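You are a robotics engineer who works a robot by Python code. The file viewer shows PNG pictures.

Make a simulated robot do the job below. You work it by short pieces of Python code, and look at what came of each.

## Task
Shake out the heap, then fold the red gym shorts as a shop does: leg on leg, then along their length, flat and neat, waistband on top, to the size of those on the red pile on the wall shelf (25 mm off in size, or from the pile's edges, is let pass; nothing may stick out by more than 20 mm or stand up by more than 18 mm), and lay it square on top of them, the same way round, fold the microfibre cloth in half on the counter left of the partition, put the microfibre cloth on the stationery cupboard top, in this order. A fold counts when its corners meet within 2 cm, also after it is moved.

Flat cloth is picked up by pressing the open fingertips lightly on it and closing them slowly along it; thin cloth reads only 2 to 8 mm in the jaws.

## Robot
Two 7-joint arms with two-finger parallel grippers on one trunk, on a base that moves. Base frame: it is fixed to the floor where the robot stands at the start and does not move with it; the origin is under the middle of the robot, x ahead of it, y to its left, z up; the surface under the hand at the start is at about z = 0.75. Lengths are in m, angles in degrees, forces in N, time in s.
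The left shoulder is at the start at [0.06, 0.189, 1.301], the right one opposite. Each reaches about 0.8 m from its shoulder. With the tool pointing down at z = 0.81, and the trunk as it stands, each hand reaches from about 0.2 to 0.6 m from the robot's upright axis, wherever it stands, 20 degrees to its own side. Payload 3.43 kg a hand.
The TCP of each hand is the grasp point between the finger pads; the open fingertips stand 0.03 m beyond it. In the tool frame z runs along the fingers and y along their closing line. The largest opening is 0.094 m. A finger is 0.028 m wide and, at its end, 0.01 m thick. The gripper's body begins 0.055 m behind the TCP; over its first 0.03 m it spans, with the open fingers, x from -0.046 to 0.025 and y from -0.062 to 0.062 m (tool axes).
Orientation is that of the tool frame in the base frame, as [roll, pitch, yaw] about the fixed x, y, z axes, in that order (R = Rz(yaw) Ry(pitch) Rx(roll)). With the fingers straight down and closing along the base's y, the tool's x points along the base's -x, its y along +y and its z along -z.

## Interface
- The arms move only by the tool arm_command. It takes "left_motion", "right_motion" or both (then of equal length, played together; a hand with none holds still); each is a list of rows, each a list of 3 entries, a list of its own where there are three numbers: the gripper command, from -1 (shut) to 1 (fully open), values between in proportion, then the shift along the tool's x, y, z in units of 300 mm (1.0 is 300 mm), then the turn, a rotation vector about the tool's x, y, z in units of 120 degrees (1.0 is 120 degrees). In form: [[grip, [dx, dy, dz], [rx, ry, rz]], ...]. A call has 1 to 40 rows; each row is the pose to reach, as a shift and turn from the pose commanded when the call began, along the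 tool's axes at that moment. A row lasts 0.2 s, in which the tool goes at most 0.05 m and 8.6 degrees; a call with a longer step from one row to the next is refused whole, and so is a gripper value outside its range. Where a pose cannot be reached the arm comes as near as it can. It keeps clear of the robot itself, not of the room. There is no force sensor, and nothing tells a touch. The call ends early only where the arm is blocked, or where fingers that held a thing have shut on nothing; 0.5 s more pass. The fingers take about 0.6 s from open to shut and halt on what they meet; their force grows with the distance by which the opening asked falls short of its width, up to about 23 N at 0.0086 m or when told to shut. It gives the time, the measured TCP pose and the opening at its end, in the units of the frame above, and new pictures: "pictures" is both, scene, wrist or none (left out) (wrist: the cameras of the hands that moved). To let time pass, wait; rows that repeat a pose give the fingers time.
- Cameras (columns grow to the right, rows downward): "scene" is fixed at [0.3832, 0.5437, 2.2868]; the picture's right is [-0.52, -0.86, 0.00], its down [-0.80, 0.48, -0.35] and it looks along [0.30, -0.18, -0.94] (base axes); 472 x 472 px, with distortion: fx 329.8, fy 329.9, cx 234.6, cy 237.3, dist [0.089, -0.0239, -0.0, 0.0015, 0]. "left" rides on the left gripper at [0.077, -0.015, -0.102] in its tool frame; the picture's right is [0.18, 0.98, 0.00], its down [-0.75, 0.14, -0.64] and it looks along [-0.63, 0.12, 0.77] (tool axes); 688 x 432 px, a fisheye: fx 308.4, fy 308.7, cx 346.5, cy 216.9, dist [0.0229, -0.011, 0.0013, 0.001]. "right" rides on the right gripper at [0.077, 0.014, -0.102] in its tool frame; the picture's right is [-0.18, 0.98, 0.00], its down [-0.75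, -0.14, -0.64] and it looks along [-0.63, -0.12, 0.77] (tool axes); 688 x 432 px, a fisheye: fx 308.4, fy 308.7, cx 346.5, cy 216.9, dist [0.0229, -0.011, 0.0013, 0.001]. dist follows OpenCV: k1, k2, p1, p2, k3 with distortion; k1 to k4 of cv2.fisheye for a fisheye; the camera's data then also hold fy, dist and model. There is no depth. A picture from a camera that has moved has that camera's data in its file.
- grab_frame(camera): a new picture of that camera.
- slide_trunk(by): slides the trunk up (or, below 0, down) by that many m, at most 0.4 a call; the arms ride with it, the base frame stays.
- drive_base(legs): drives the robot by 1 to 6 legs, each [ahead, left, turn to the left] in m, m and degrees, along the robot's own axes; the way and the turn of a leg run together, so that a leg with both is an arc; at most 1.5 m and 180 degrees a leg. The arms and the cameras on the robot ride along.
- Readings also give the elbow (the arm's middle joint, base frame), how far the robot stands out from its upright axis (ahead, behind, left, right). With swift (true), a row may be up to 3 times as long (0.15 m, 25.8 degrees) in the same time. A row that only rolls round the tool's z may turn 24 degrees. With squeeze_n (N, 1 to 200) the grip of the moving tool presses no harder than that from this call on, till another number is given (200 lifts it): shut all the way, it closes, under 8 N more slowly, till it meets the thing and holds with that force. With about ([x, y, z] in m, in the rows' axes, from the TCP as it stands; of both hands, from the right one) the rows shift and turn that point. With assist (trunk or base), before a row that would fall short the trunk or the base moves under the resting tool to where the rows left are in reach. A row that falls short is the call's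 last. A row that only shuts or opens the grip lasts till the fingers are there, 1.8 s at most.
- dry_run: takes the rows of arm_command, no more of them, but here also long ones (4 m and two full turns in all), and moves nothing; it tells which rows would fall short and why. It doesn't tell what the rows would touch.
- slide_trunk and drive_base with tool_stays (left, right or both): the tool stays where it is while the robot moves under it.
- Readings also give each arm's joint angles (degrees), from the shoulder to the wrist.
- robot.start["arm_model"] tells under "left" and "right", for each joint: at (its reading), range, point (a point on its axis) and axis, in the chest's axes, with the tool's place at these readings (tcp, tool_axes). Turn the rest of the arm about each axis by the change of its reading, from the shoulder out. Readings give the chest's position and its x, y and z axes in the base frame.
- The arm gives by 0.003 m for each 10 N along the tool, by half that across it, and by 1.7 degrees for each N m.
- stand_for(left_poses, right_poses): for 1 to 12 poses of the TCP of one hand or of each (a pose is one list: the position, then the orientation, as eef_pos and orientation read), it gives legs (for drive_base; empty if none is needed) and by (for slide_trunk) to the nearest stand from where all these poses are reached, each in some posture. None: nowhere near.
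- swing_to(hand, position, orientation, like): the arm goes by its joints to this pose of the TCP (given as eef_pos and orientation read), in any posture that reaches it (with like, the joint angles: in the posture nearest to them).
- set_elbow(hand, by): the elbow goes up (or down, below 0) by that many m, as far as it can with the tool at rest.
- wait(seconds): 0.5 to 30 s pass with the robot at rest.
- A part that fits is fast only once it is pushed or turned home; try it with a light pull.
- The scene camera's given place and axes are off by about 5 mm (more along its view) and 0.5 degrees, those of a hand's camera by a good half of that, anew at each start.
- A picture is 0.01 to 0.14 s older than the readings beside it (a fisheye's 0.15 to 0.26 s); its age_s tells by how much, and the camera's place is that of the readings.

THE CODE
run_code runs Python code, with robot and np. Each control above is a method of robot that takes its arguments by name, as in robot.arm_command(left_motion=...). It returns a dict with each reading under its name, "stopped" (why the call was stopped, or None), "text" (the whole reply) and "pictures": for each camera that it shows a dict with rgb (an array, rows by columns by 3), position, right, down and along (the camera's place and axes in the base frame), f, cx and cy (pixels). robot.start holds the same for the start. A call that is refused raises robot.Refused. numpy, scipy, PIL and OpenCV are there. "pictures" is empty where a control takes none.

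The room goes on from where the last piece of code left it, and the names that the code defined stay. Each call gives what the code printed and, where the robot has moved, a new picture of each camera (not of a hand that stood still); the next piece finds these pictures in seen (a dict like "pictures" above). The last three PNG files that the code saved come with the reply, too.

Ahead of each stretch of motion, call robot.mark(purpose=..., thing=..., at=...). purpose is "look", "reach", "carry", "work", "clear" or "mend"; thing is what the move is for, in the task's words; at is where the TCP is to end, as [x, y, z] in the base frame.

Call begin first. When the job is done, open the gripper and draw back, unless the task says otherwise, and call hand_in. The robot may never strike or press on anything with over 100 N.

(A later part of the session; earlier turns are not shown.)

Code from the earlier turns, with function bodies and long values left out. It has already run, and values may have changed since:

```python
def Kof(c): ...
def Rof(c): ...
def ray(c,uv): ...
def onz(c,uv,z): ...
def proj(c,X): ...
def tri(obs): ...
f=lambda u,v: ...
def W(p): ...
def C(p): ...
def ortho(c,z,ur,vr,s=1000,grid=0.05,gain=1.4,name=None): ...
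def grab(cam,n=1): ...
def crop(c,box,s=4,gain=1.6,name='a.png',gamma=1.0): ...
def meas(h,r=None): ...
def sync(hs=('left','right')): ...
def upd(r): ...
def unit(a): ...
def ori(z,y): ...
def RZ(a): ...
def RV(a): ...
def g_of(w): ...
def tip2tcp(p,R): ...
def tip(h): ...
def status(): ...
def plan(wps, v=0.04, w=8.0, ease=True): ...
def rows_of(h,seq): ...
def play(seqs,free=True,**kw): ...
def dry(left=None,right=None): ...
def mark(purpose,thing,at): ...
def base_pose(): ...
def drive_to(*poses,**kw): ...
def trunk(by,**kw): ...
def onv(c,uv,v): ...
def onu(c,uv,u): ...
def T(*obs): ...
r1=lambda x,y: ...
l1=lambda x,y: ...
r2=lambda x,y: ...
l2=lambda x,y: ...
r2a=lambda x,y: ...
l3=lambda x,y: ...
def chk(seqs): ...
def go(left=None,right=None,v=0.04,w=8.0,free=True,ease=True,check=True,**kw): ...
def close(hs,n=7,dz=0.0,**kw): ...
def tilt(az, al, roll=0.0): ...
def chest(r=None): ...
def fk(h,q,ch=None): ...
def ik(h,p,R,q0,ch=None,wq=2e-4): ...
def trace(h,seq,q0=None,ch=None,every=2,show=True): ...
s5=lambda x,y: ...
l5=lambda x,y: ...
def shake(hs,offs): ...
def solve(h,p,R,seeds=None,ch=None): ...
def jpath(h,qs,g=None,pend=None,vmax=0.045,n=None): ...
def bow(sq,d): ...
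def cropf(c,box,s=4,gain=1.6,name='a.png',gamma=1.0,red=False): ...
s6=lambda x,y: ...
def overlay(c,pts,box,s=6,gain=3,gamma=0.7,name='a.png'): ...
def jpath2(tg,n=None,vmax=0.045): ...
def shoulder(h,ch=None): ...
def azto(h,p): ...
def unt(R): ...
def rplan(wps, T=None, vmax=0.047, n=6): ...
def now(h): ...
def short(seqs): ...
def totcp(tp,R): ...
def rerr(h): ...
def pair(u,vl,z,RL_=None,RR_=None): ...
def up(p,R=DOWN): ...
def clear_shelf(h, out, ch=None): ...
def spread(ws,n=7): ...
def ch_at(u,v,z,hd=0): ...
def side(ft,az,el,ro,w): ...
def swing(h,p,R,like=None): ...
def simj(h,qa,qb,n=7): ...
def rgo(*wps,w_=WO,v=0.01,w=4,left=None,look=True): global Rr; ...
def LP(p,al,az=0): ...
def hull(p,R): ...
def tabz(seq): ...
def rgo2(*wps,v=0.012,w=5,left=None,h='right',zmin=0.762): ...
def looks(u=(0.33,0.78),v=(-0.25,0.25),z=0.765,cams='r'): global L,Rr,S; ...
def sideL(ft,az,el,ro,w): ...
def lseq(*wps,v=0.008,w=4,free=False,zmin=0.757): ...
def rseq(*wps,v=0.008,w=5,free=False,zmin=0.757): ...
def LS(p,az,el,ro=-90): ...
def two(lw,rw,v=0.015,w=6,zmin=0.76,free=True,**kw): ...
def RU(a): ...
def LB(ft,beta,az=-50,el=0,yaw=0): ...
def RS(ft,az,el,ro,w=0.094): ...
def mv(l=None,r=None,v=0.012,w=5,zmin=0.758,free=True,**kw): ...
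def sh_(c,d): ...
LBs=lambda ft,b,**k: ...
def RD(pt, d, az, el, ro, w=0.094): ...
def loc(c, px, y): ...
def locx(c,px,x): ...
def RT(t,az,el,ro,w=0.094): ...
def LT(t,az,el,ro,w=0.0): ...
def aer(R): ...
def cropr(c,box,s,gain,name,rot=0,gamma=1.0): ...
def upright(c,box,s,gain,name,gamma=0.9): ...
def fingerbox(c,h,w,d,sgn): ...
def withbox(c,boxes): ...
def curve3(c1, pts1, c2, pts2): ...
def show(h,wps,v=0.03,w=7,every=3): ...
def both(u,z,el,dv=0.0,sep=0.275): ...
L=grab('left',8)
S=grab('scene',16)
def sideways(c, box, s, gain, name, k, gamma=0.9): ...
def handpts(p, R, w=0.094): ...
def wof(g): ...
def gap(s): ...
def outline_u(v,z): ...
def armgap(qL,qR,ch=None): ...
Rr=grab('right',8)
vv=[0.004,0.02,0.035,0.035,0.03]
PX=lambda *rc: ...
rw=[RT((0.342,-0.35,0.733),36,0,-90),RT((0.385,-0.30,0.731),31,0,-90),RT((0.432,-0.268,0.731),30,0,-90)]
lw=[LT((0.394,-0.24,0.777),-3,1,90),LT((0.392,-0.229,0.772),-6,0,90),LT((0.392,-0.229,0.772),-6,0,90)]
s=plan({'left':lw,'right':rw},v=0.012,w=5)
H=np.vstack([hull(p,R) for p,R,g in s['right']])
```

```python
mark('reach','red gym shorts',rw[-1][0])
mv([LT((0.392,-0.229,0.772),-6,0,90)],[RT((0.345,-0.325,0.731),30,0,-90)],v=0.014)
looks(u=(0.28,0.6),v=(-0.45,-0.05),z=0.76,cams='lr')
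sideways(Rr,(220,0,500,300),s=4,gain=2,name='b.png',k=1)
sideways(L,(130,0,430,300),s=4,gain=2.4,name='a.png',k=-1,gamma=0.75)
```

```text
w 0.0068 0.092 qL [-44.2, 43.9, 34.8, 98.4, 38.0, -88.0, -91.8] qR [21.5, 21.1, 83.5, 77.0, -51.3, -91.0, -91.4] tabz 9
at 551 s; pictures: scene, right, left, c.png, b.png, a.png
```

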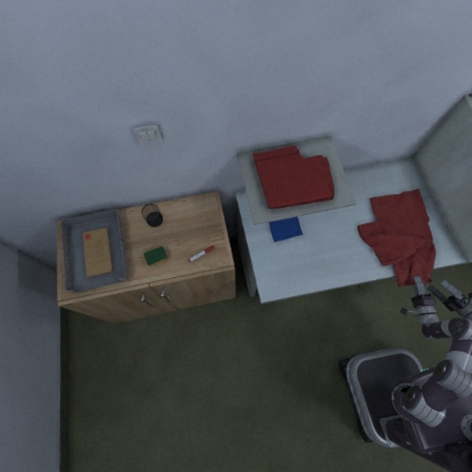

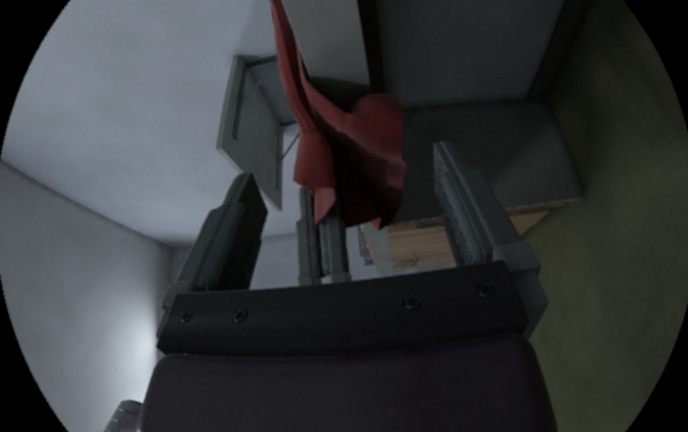

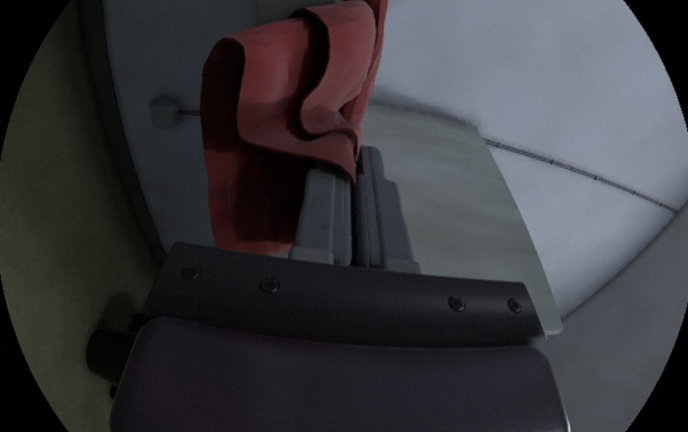

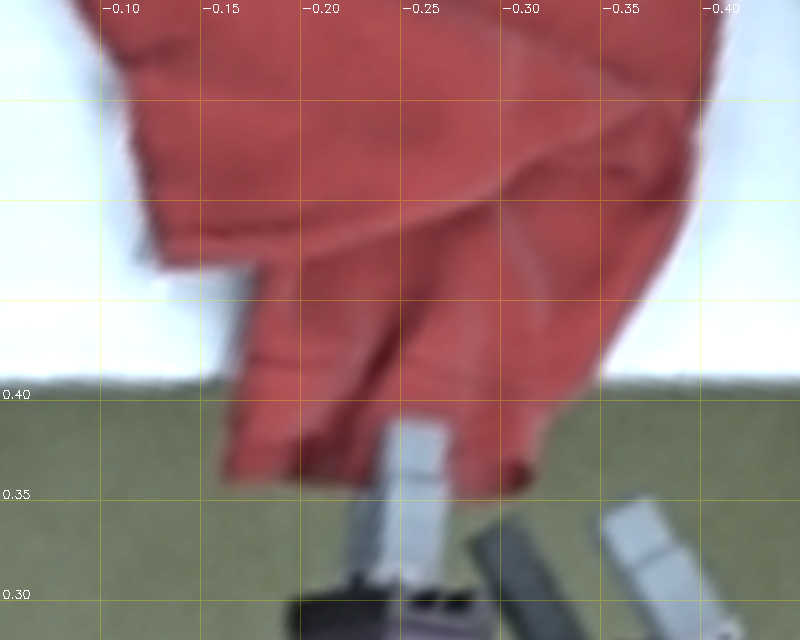

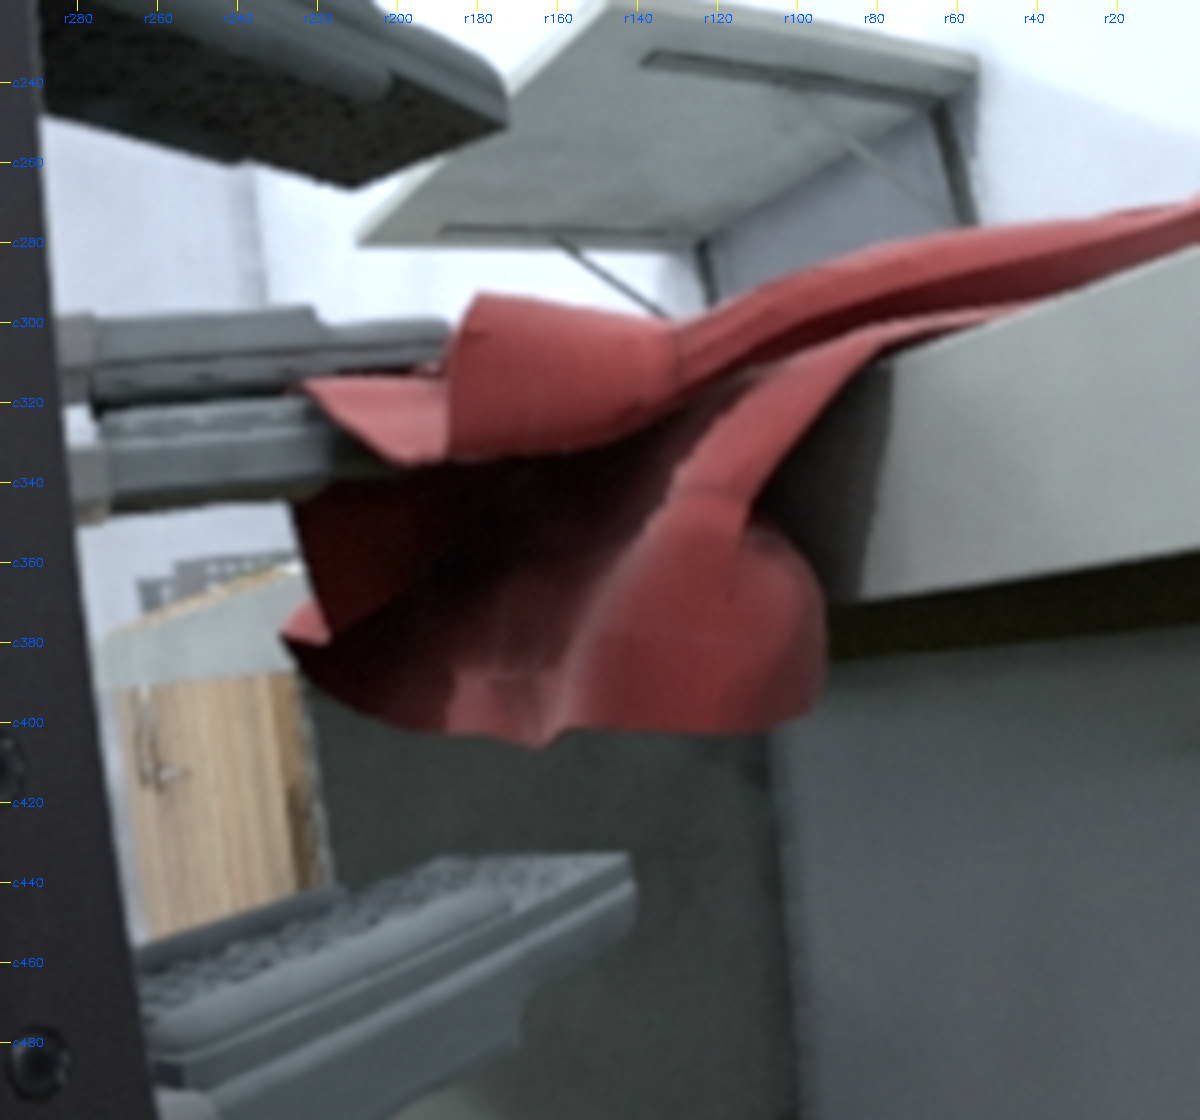

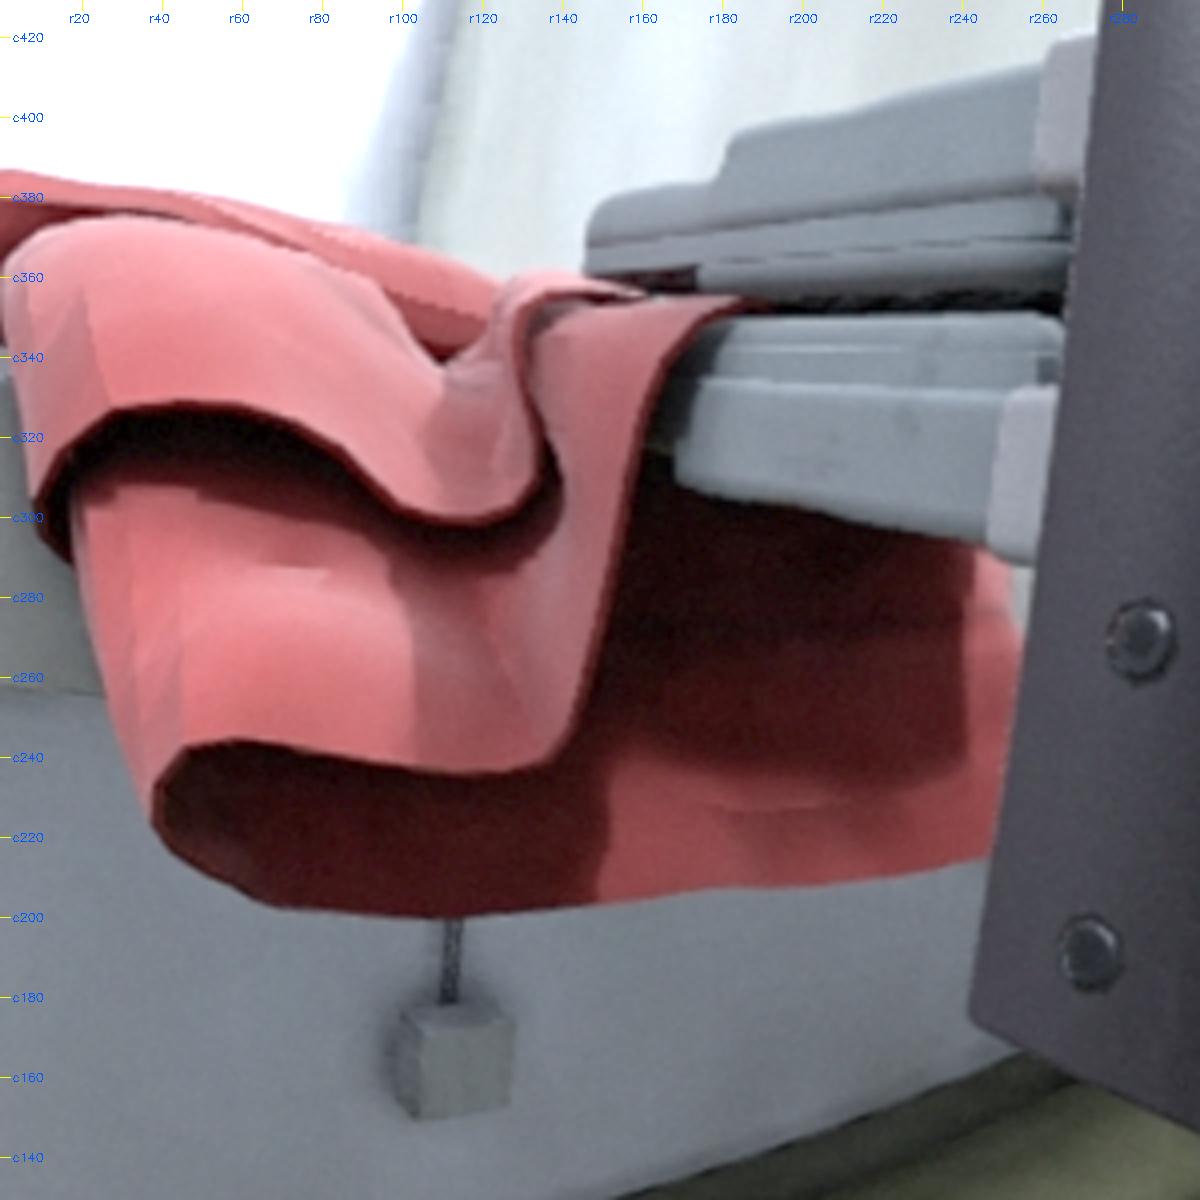

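```python
print('Rcam',C(Rr['position']).round(3))
for v in (-0.315,-0.30,-0.285,-0.27): print(v,'low',onv(Rr,PX((185,403),(164,406),(140,402),(115,403),(97,398),(92,382)),v).round(3).tolist())
for v in (-0.315,-0.30,-0.285): print(v,'up',onv(Rr,PX((180,293),(187,332),(130,300),(100,287),(60,277)),v).round(3).tolist())
print('edge',onu(Rr,PX((76,310),(0,281),(84,370),(0,358)),0.418).round(3).tolist())
R0=seen['right'] if 'right' in seen else None
print('fold end (L): inner',onu(L,PX((38,226),(60,244),(135,238),(70,203),(120,200),(240,213)),0.365).round(3).tolist())
for u in (0.365,0.38,0.39): print('outer',u,onu(L,PX((8,305),(45,328),(115,298),(132,350)),u).round(3).tolist())
ortho(S,0.765,(0.32,0.50),(-0.40,-0.12),s=4000,gain=2.2,name='c.png');
```

```text
Rcam [ 0.269 -0.459  0.717]
-0.315 low [[0.336, -0.315, 0.705], [0.348, -0.315, 0.701], [0.363, -0.315, 0.701], [0.381, -0.315, 0.697], [0.395, -0.315, 0.697], [0.401, -0.315, 0.706]]
-0.3 low [[0.343, -0.3, 0.704], [0.356, -0.3, 0.7], [0.373, -0.3, 0.699], [0.392, -0.3, 0.695], [0.408, -0.3, 0.695], [0.415, -0.3, 0.705]]
-0.285 low [[0.35, -0.285, 0.702], [0.365, -0.285, 0.698], [0.383, -0.285, 0.697], [0.404, -0.285, 0.693], [0.421, -0.285, 0.693], [0.428, -0.285, 0.704]]
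-0.27 low [[0.357, -0.27, 0.701], [0.373, -0.27, 0.696], [0.393, -0.27, 0.695], [0.416, -0.27, 0.691], [0.434, -0.27, 0.691], [0.442, -0.27, 0.703]]
-0.315 up [[0.349, -0.315, 0.763], [0.341, -0.315, 0.742], [0.382, -0.315, 0.758], [0.409, -0.315, 0.767], [0.453, -0.315, 0.775]]
-0.3 up [[0.358, -0.3, 0.768], [0.349, -0.3, 0.744], [0.394, -0.3, 0.762], [0.424, -0.3, 0.772], [0.473, -0.3, 0.781]]
-0.285 up [[0.366, -0.285, 0.772], [0.356, -0.285, 0.747], [0.406, -0.285, 0.767], [0.439, -0.285, 0.777], [0.492, -0.285, 0.788]]
edge [[0.418, -0.323, 0.749], [0.418, -0.382, 0.749], [0.418, -0.306, 0.712], [0.418, -0.372, 0.711]]
fold end (L): inner [[0.365, -0.166, 0.723], [0.365, -0.173, 0.729], [0.365, -0.203, 0.727], [0.365, -0.178, 0.714], [0.365, -0.198, 0.712], [0.365, -0.269, 0.708]]
outer 0.365 [[0.365, -0.154, 0.747], [0.365, -0.165, 0.755], [0.365, -0.191, 0.749], [0.365, -0.195, 0.768]]
outer 0.38 [[0.38, -0.157, 0.745], [0.38, -0.169, 0.755], [0.38, -0.199, 0.747], [0.38, -0.204, 0.769]]
outer 0.39 [[0.39, -0.158, 0.744], [0.39, -0.172, 0.755], [0.39, -0.205, 0.746], [0.39, -0.209, 0.77]]
at 551 s; pictures: c.png
```

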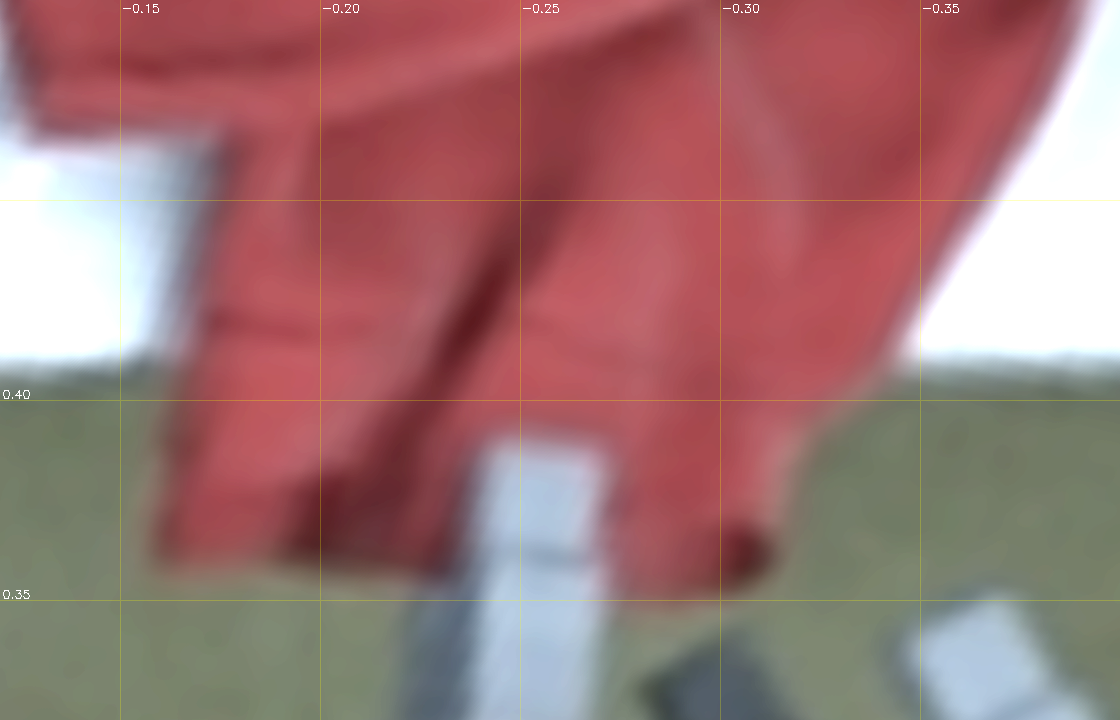

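```python
mv(r=[RT((0.433,-0.272,0.732),30,0,-90)],v=0.014,zmin=0.6)
looks(u=(0.28,0.6),v=(-0.45,-0.05),z=0.76,cams='lr')
sideways(Rr,(200,40,500,320),s=4,gain=2.6,name='b.png',k=1,gamma=0.75)
sideways(L,(130,0,430,300),s=4,gain=2.4,name='a.png',k=-1,gamma=0.75)
```

```text
w 0.0068 0.092 qL [-44.1, 43.9, 34.8, 98.4, 37.9, -88.0, -91.8] qR [5.8, 29.8, 74.7, 65.9, -36.1, -82.7, -84.4] tabz 9
at 553 s; pictures: scene, right, c.png, b.png, a.png
```

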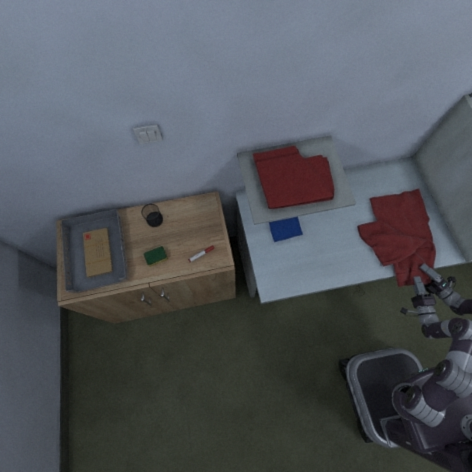

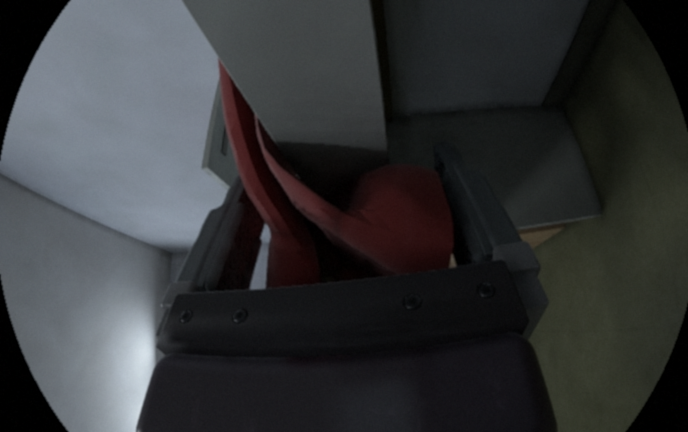

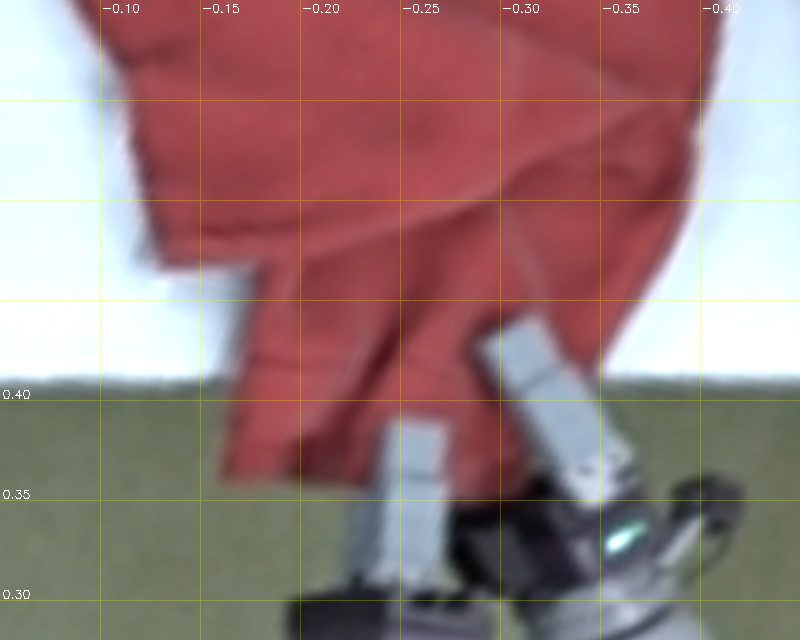

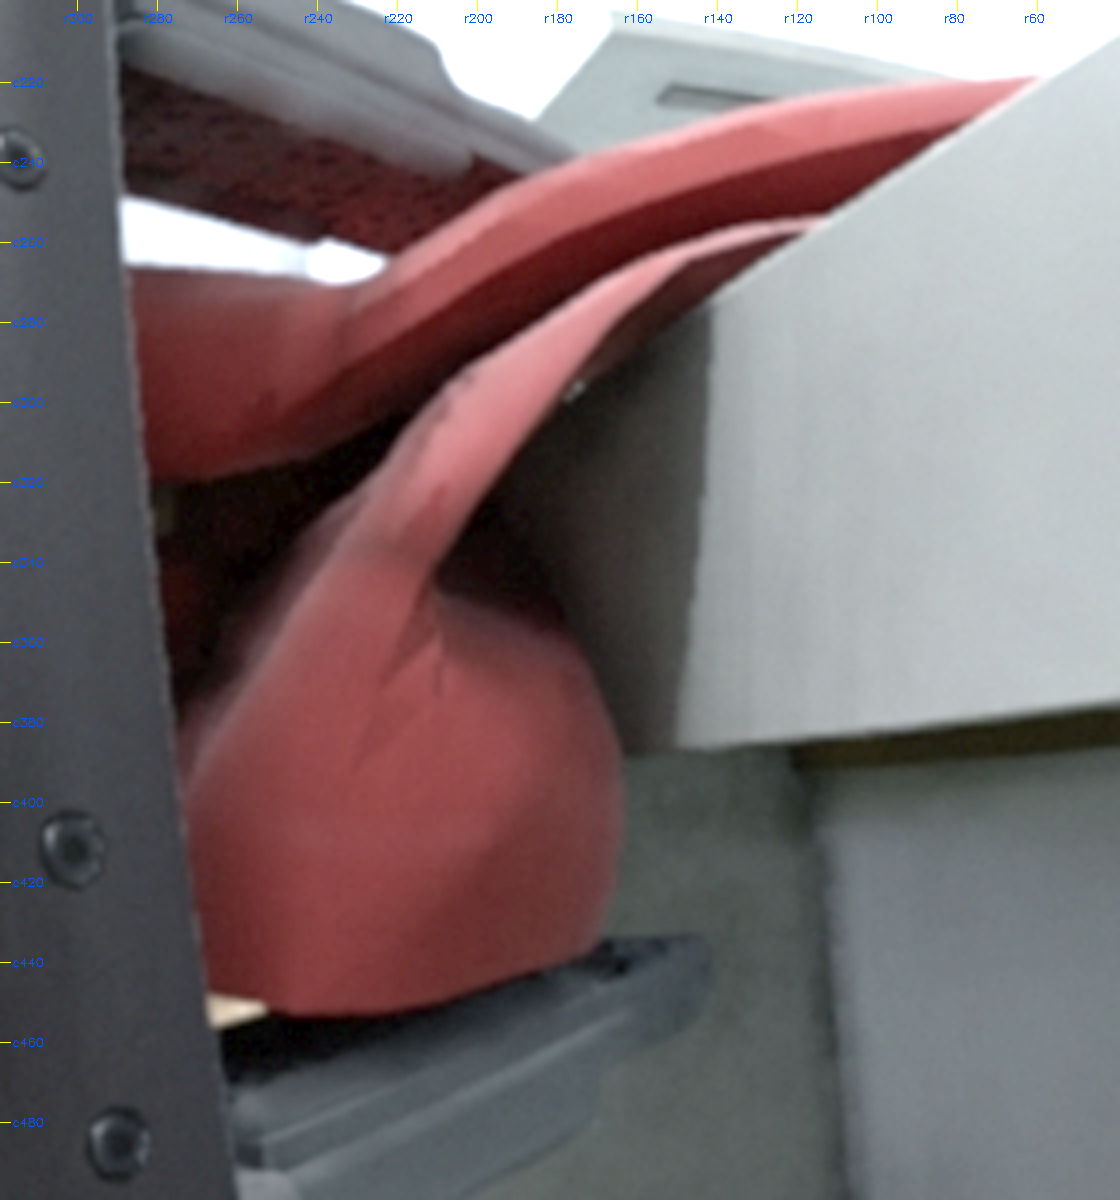

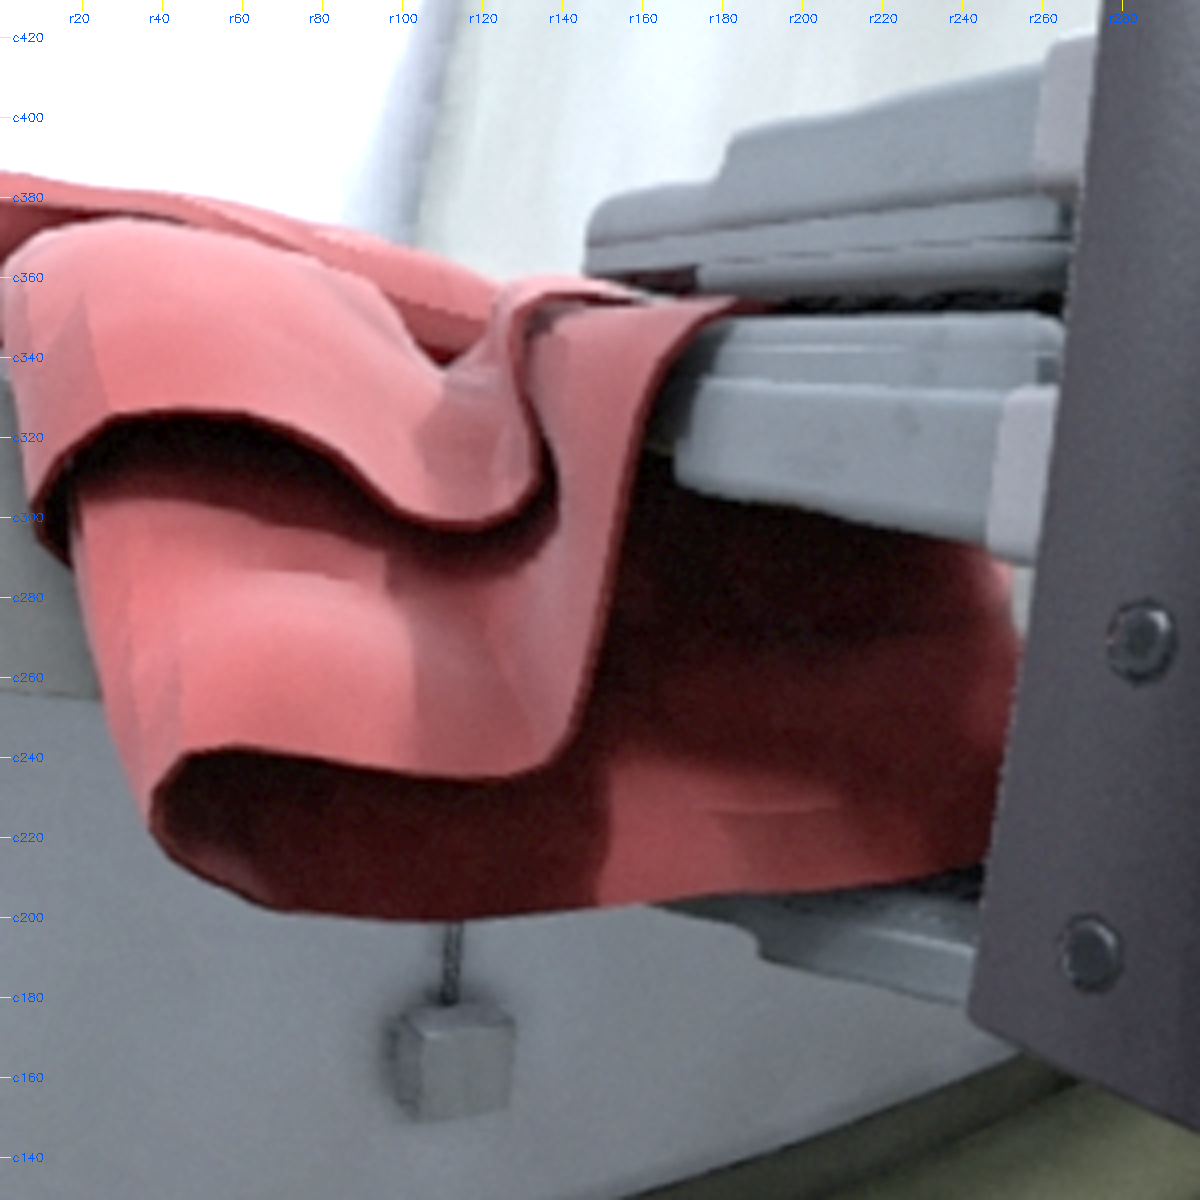

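```python
rw=[RT((0.432,-0.273,0.746),30,0,-90),RT((0.419,-0.280,0.751),30,0,-90),RT((0.406,-0.288,0.7535),30,0,-90),RT((0.400,-0.292,0.765),31,0,-90)]
mark('work','red gym shorts',rw[-1][0])
mv(r=rw,v=0.006,zmin=0.6,free=False)
looks(u=(0.28,0.6),v=(-0.45,-0.05),z=0.76,cams='lr')
sideways(Rr,(200,40,500,320),s=4,gain=2.6,name='b.png',k=1,gamma=0.75)
sideways(L,(130,0,430,300),s=4,gain=2.4,name='a.png',k=-1,gamma=0.75)
```

```text
w 0.0068 0.092 qL [-44.1, 44.0, 34.8, 98.4, 37.9, -88.0, -91.8] qR [11.3, 18.2, 77.6, 76.4, -42.4, -84.0, -84.9] tabz 9
at 555 s; pictures: scene, right, c.png, b.png, a.png
```

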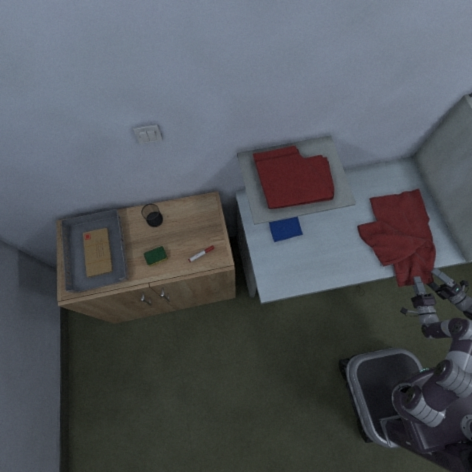

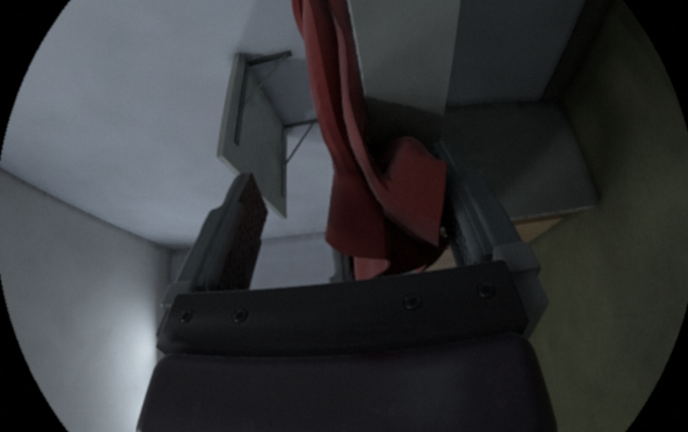

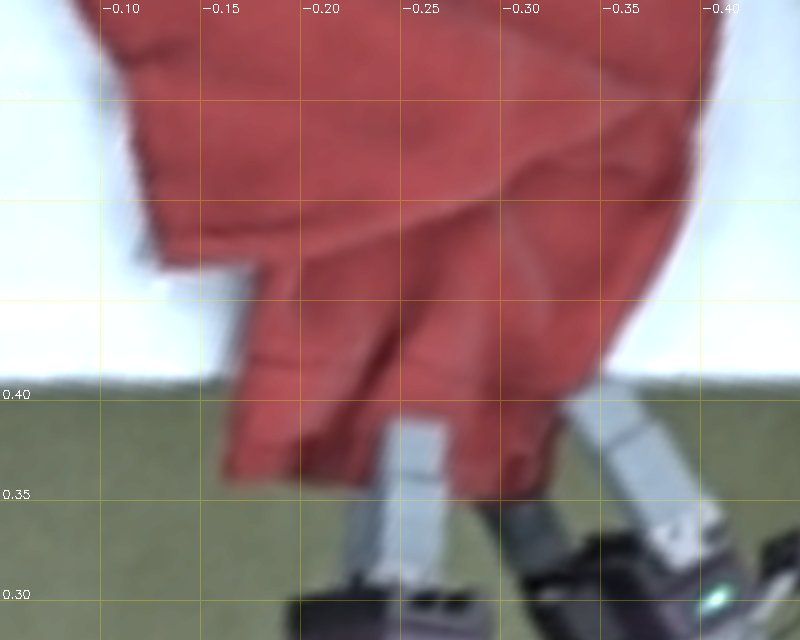

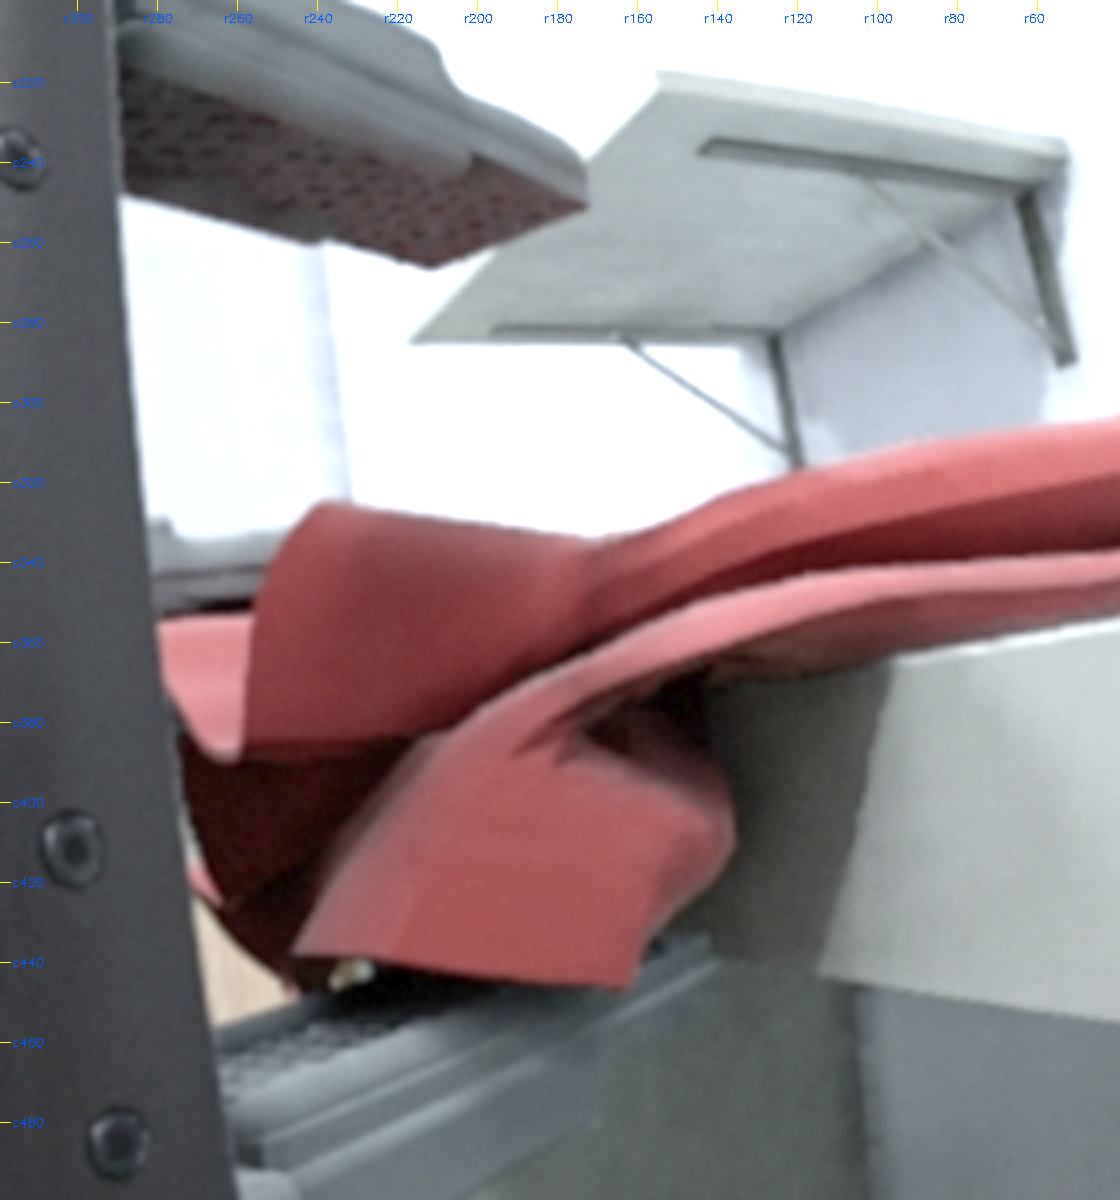

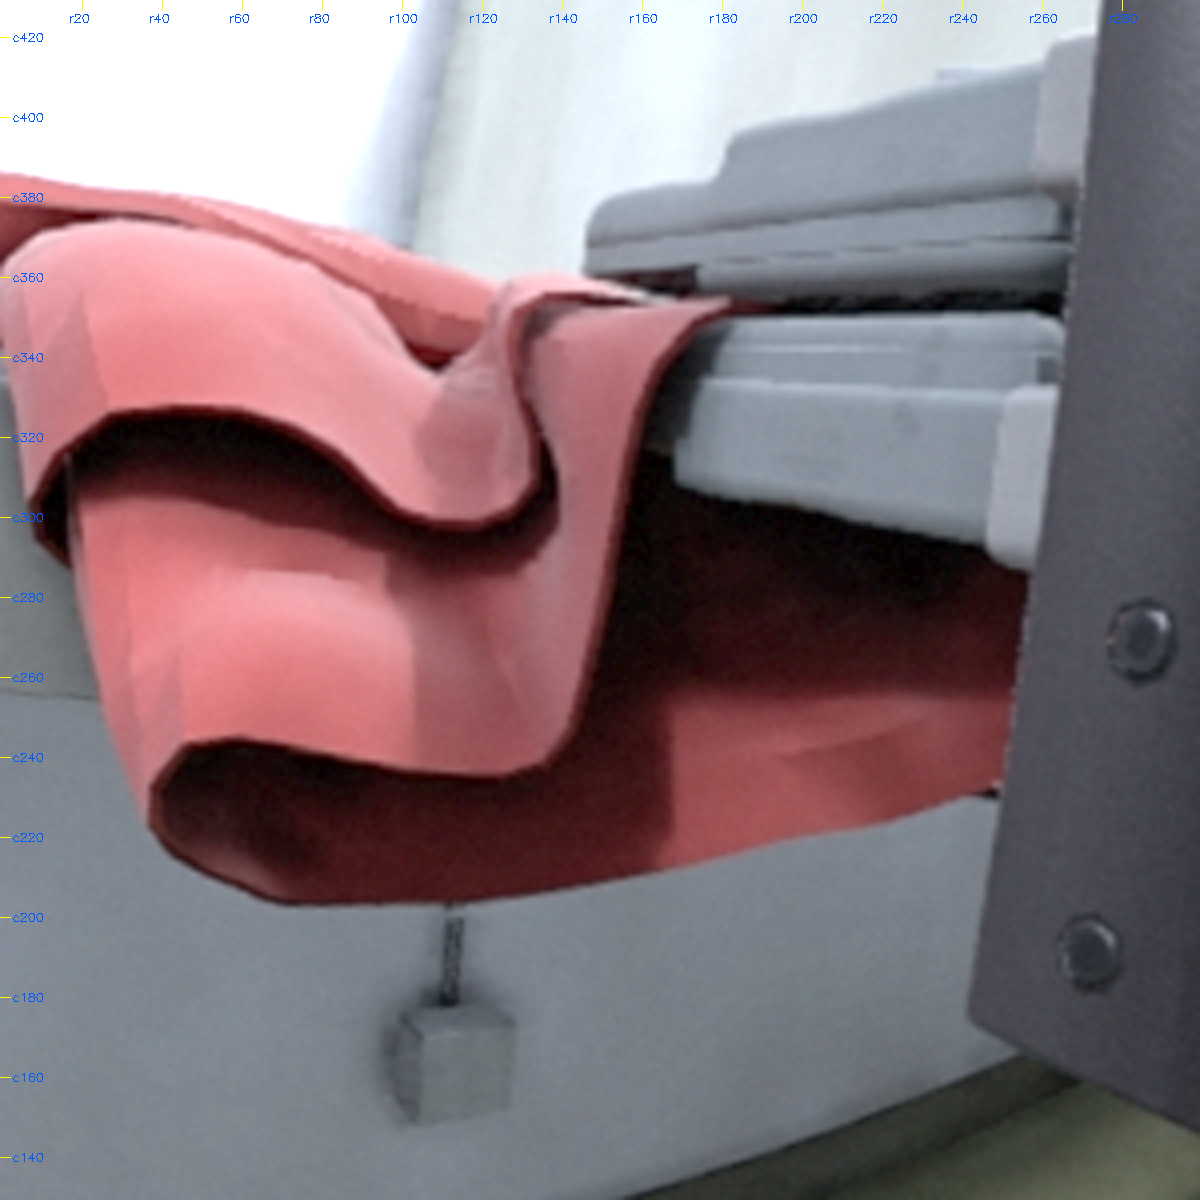

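```python
rw=[RT((0.392,-0.295,0.778),33,0,-90),RT((0.386,-0.297,0.795),35,0,-90)]
lw=[LT((0.392,-0.236,0.783),-6,0,90),LT((0.391,-0.243,0.793),-6,0,90)]
s=plan({'left':lw,'right':rw},v=0.006,w=5); print(short(s),gap(s).min())
mv(lw,rw,v=0.006,zmin=0.6,free=False)
looks(u=(0.28,0.6),v=(-0.45,-0.05),z=0.76,cams='lr')
sideways(Rr,(200,40,500,320),s=4,gain=2.6,name='b.png',k=1,gamma=0.75)
sideways(L,(130,0,430,300),s=4,gain=2.4,name='a.png',k=-1,gamma=0.75)
```

```text
[] 0.03
w 0.0068 0.092 qL [-45.8, 41.2, 33.4, 99.4, 39.7, -85.6, -93.9] qR [15.4, 11.6, 76.4, 81.7, -50.5, -83.4, -82.2] tabz 9
at 556 s; pictures: scene, right, left, c.png, b.png, a.png
```

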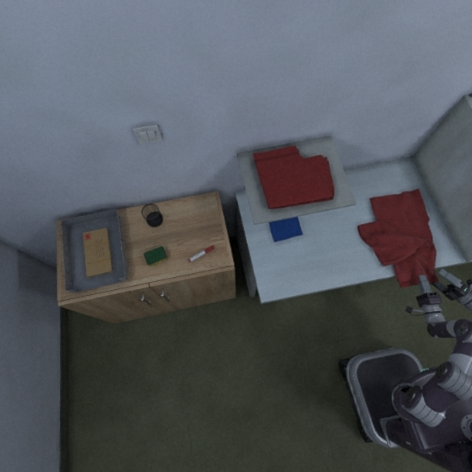

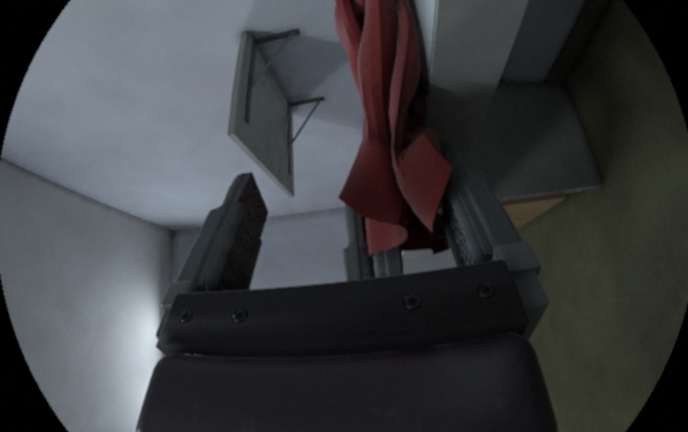

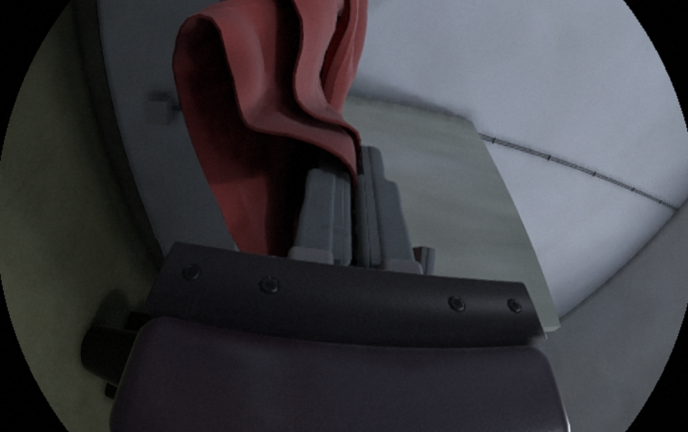

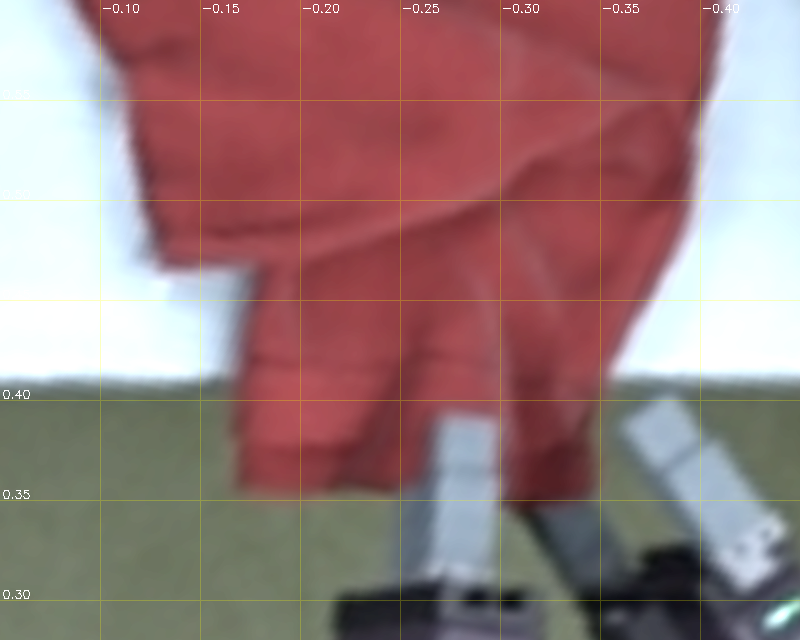

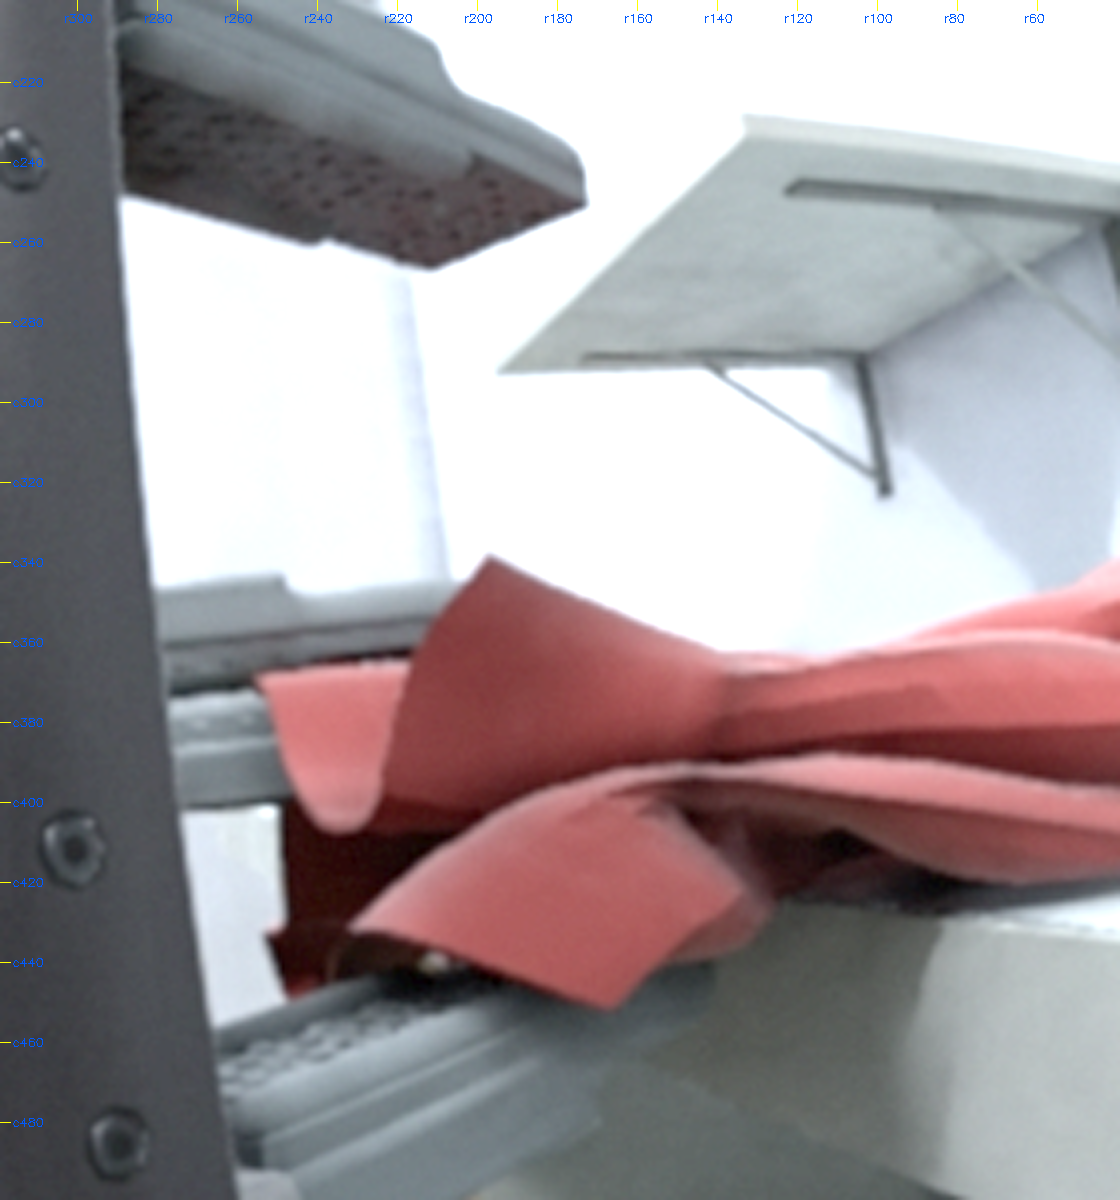

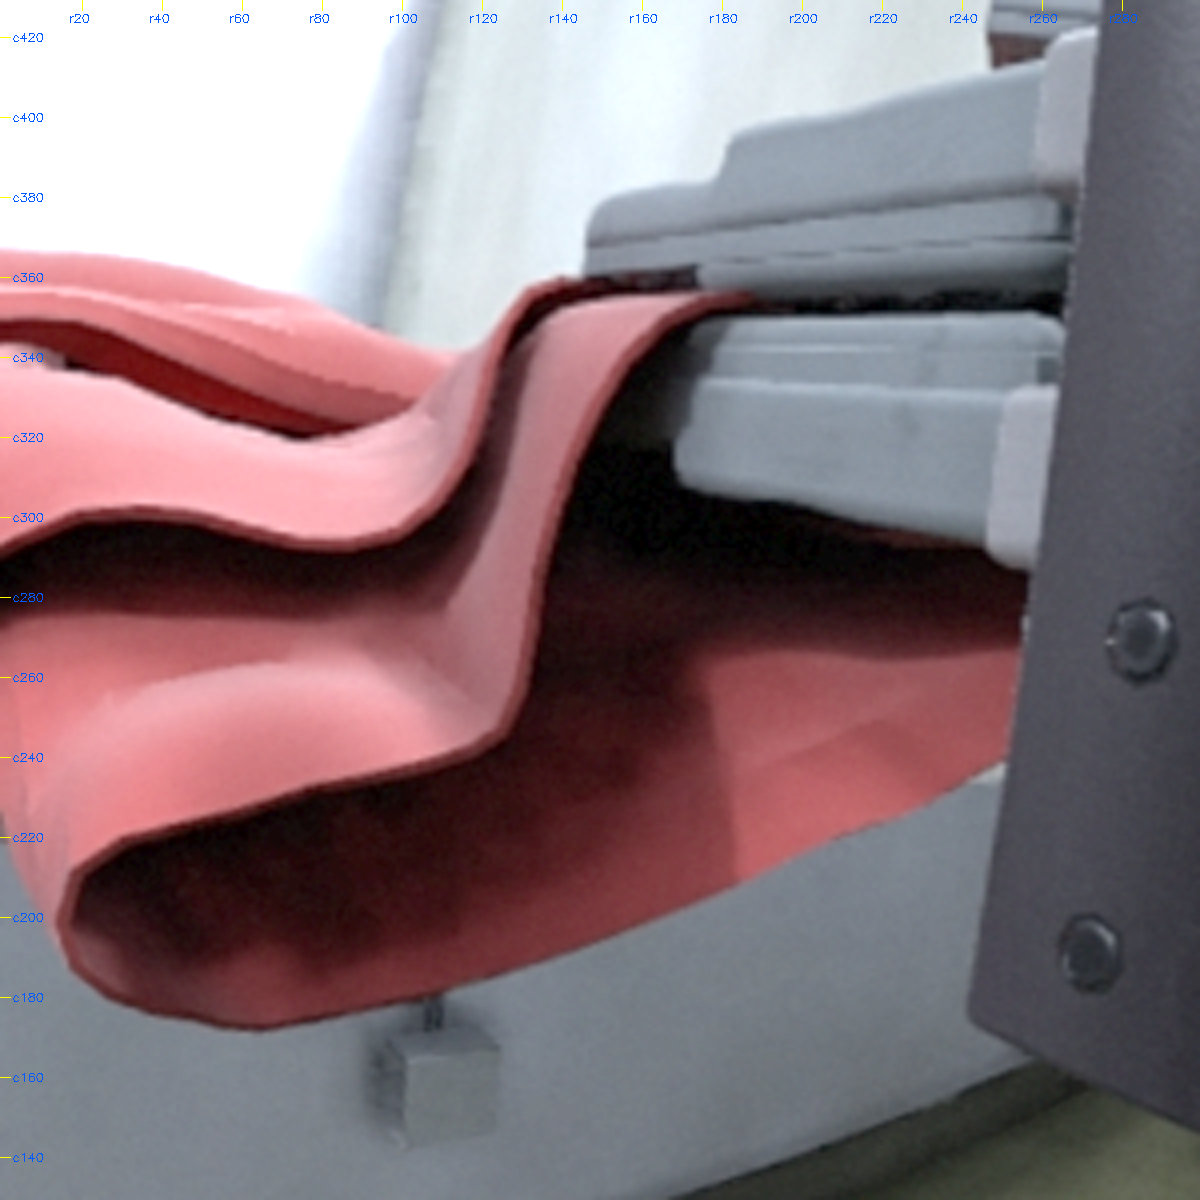

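```python
rw=[RT((0.379,-0.297,0.799),37,0,-90),RT((0.373,-0.298,0.803),40,0,-90)]
lw=[LT((0.390,-0.251,0.793),-6,0,90),LT((0.388,-0.259,0.792),-6,0,90)]
s=plan({'left':lw,'right':rw},v=0.005,w=5); print(short(s),gap(s).min())
mv(lw,rw,v=0.005,zmin=0.6,free=False)
looks(u=(0.28,0.6),v=(-0.45,-0.05),z=0.76,cams='lr')
sideways(Rr,(320,100,480,280),s=7,gain=2.6,name='b.png',k=1,gamma=0.75)
sideways(L,(130,0,430,300),s=4,gain=2.4,name='a.png',k=-1,gamma=0.75)
ortho(S,0.77,(0.30,0.48),(-0.40,-0.12),s=4000,gain=2.2,name='c.png');
```

```text
[] 0.026
w 0.0068 0.092 qL [-48.1, 42.3, 32.5, 97.6, 42.1, -84.6, -95.1] qR [18.9, 10.7, 75.3, 82.2, -59.4, -83.8, -80.3] tabz 9
at 557 s; pictures: scene, right, left, b.png, a.png, c.png
```

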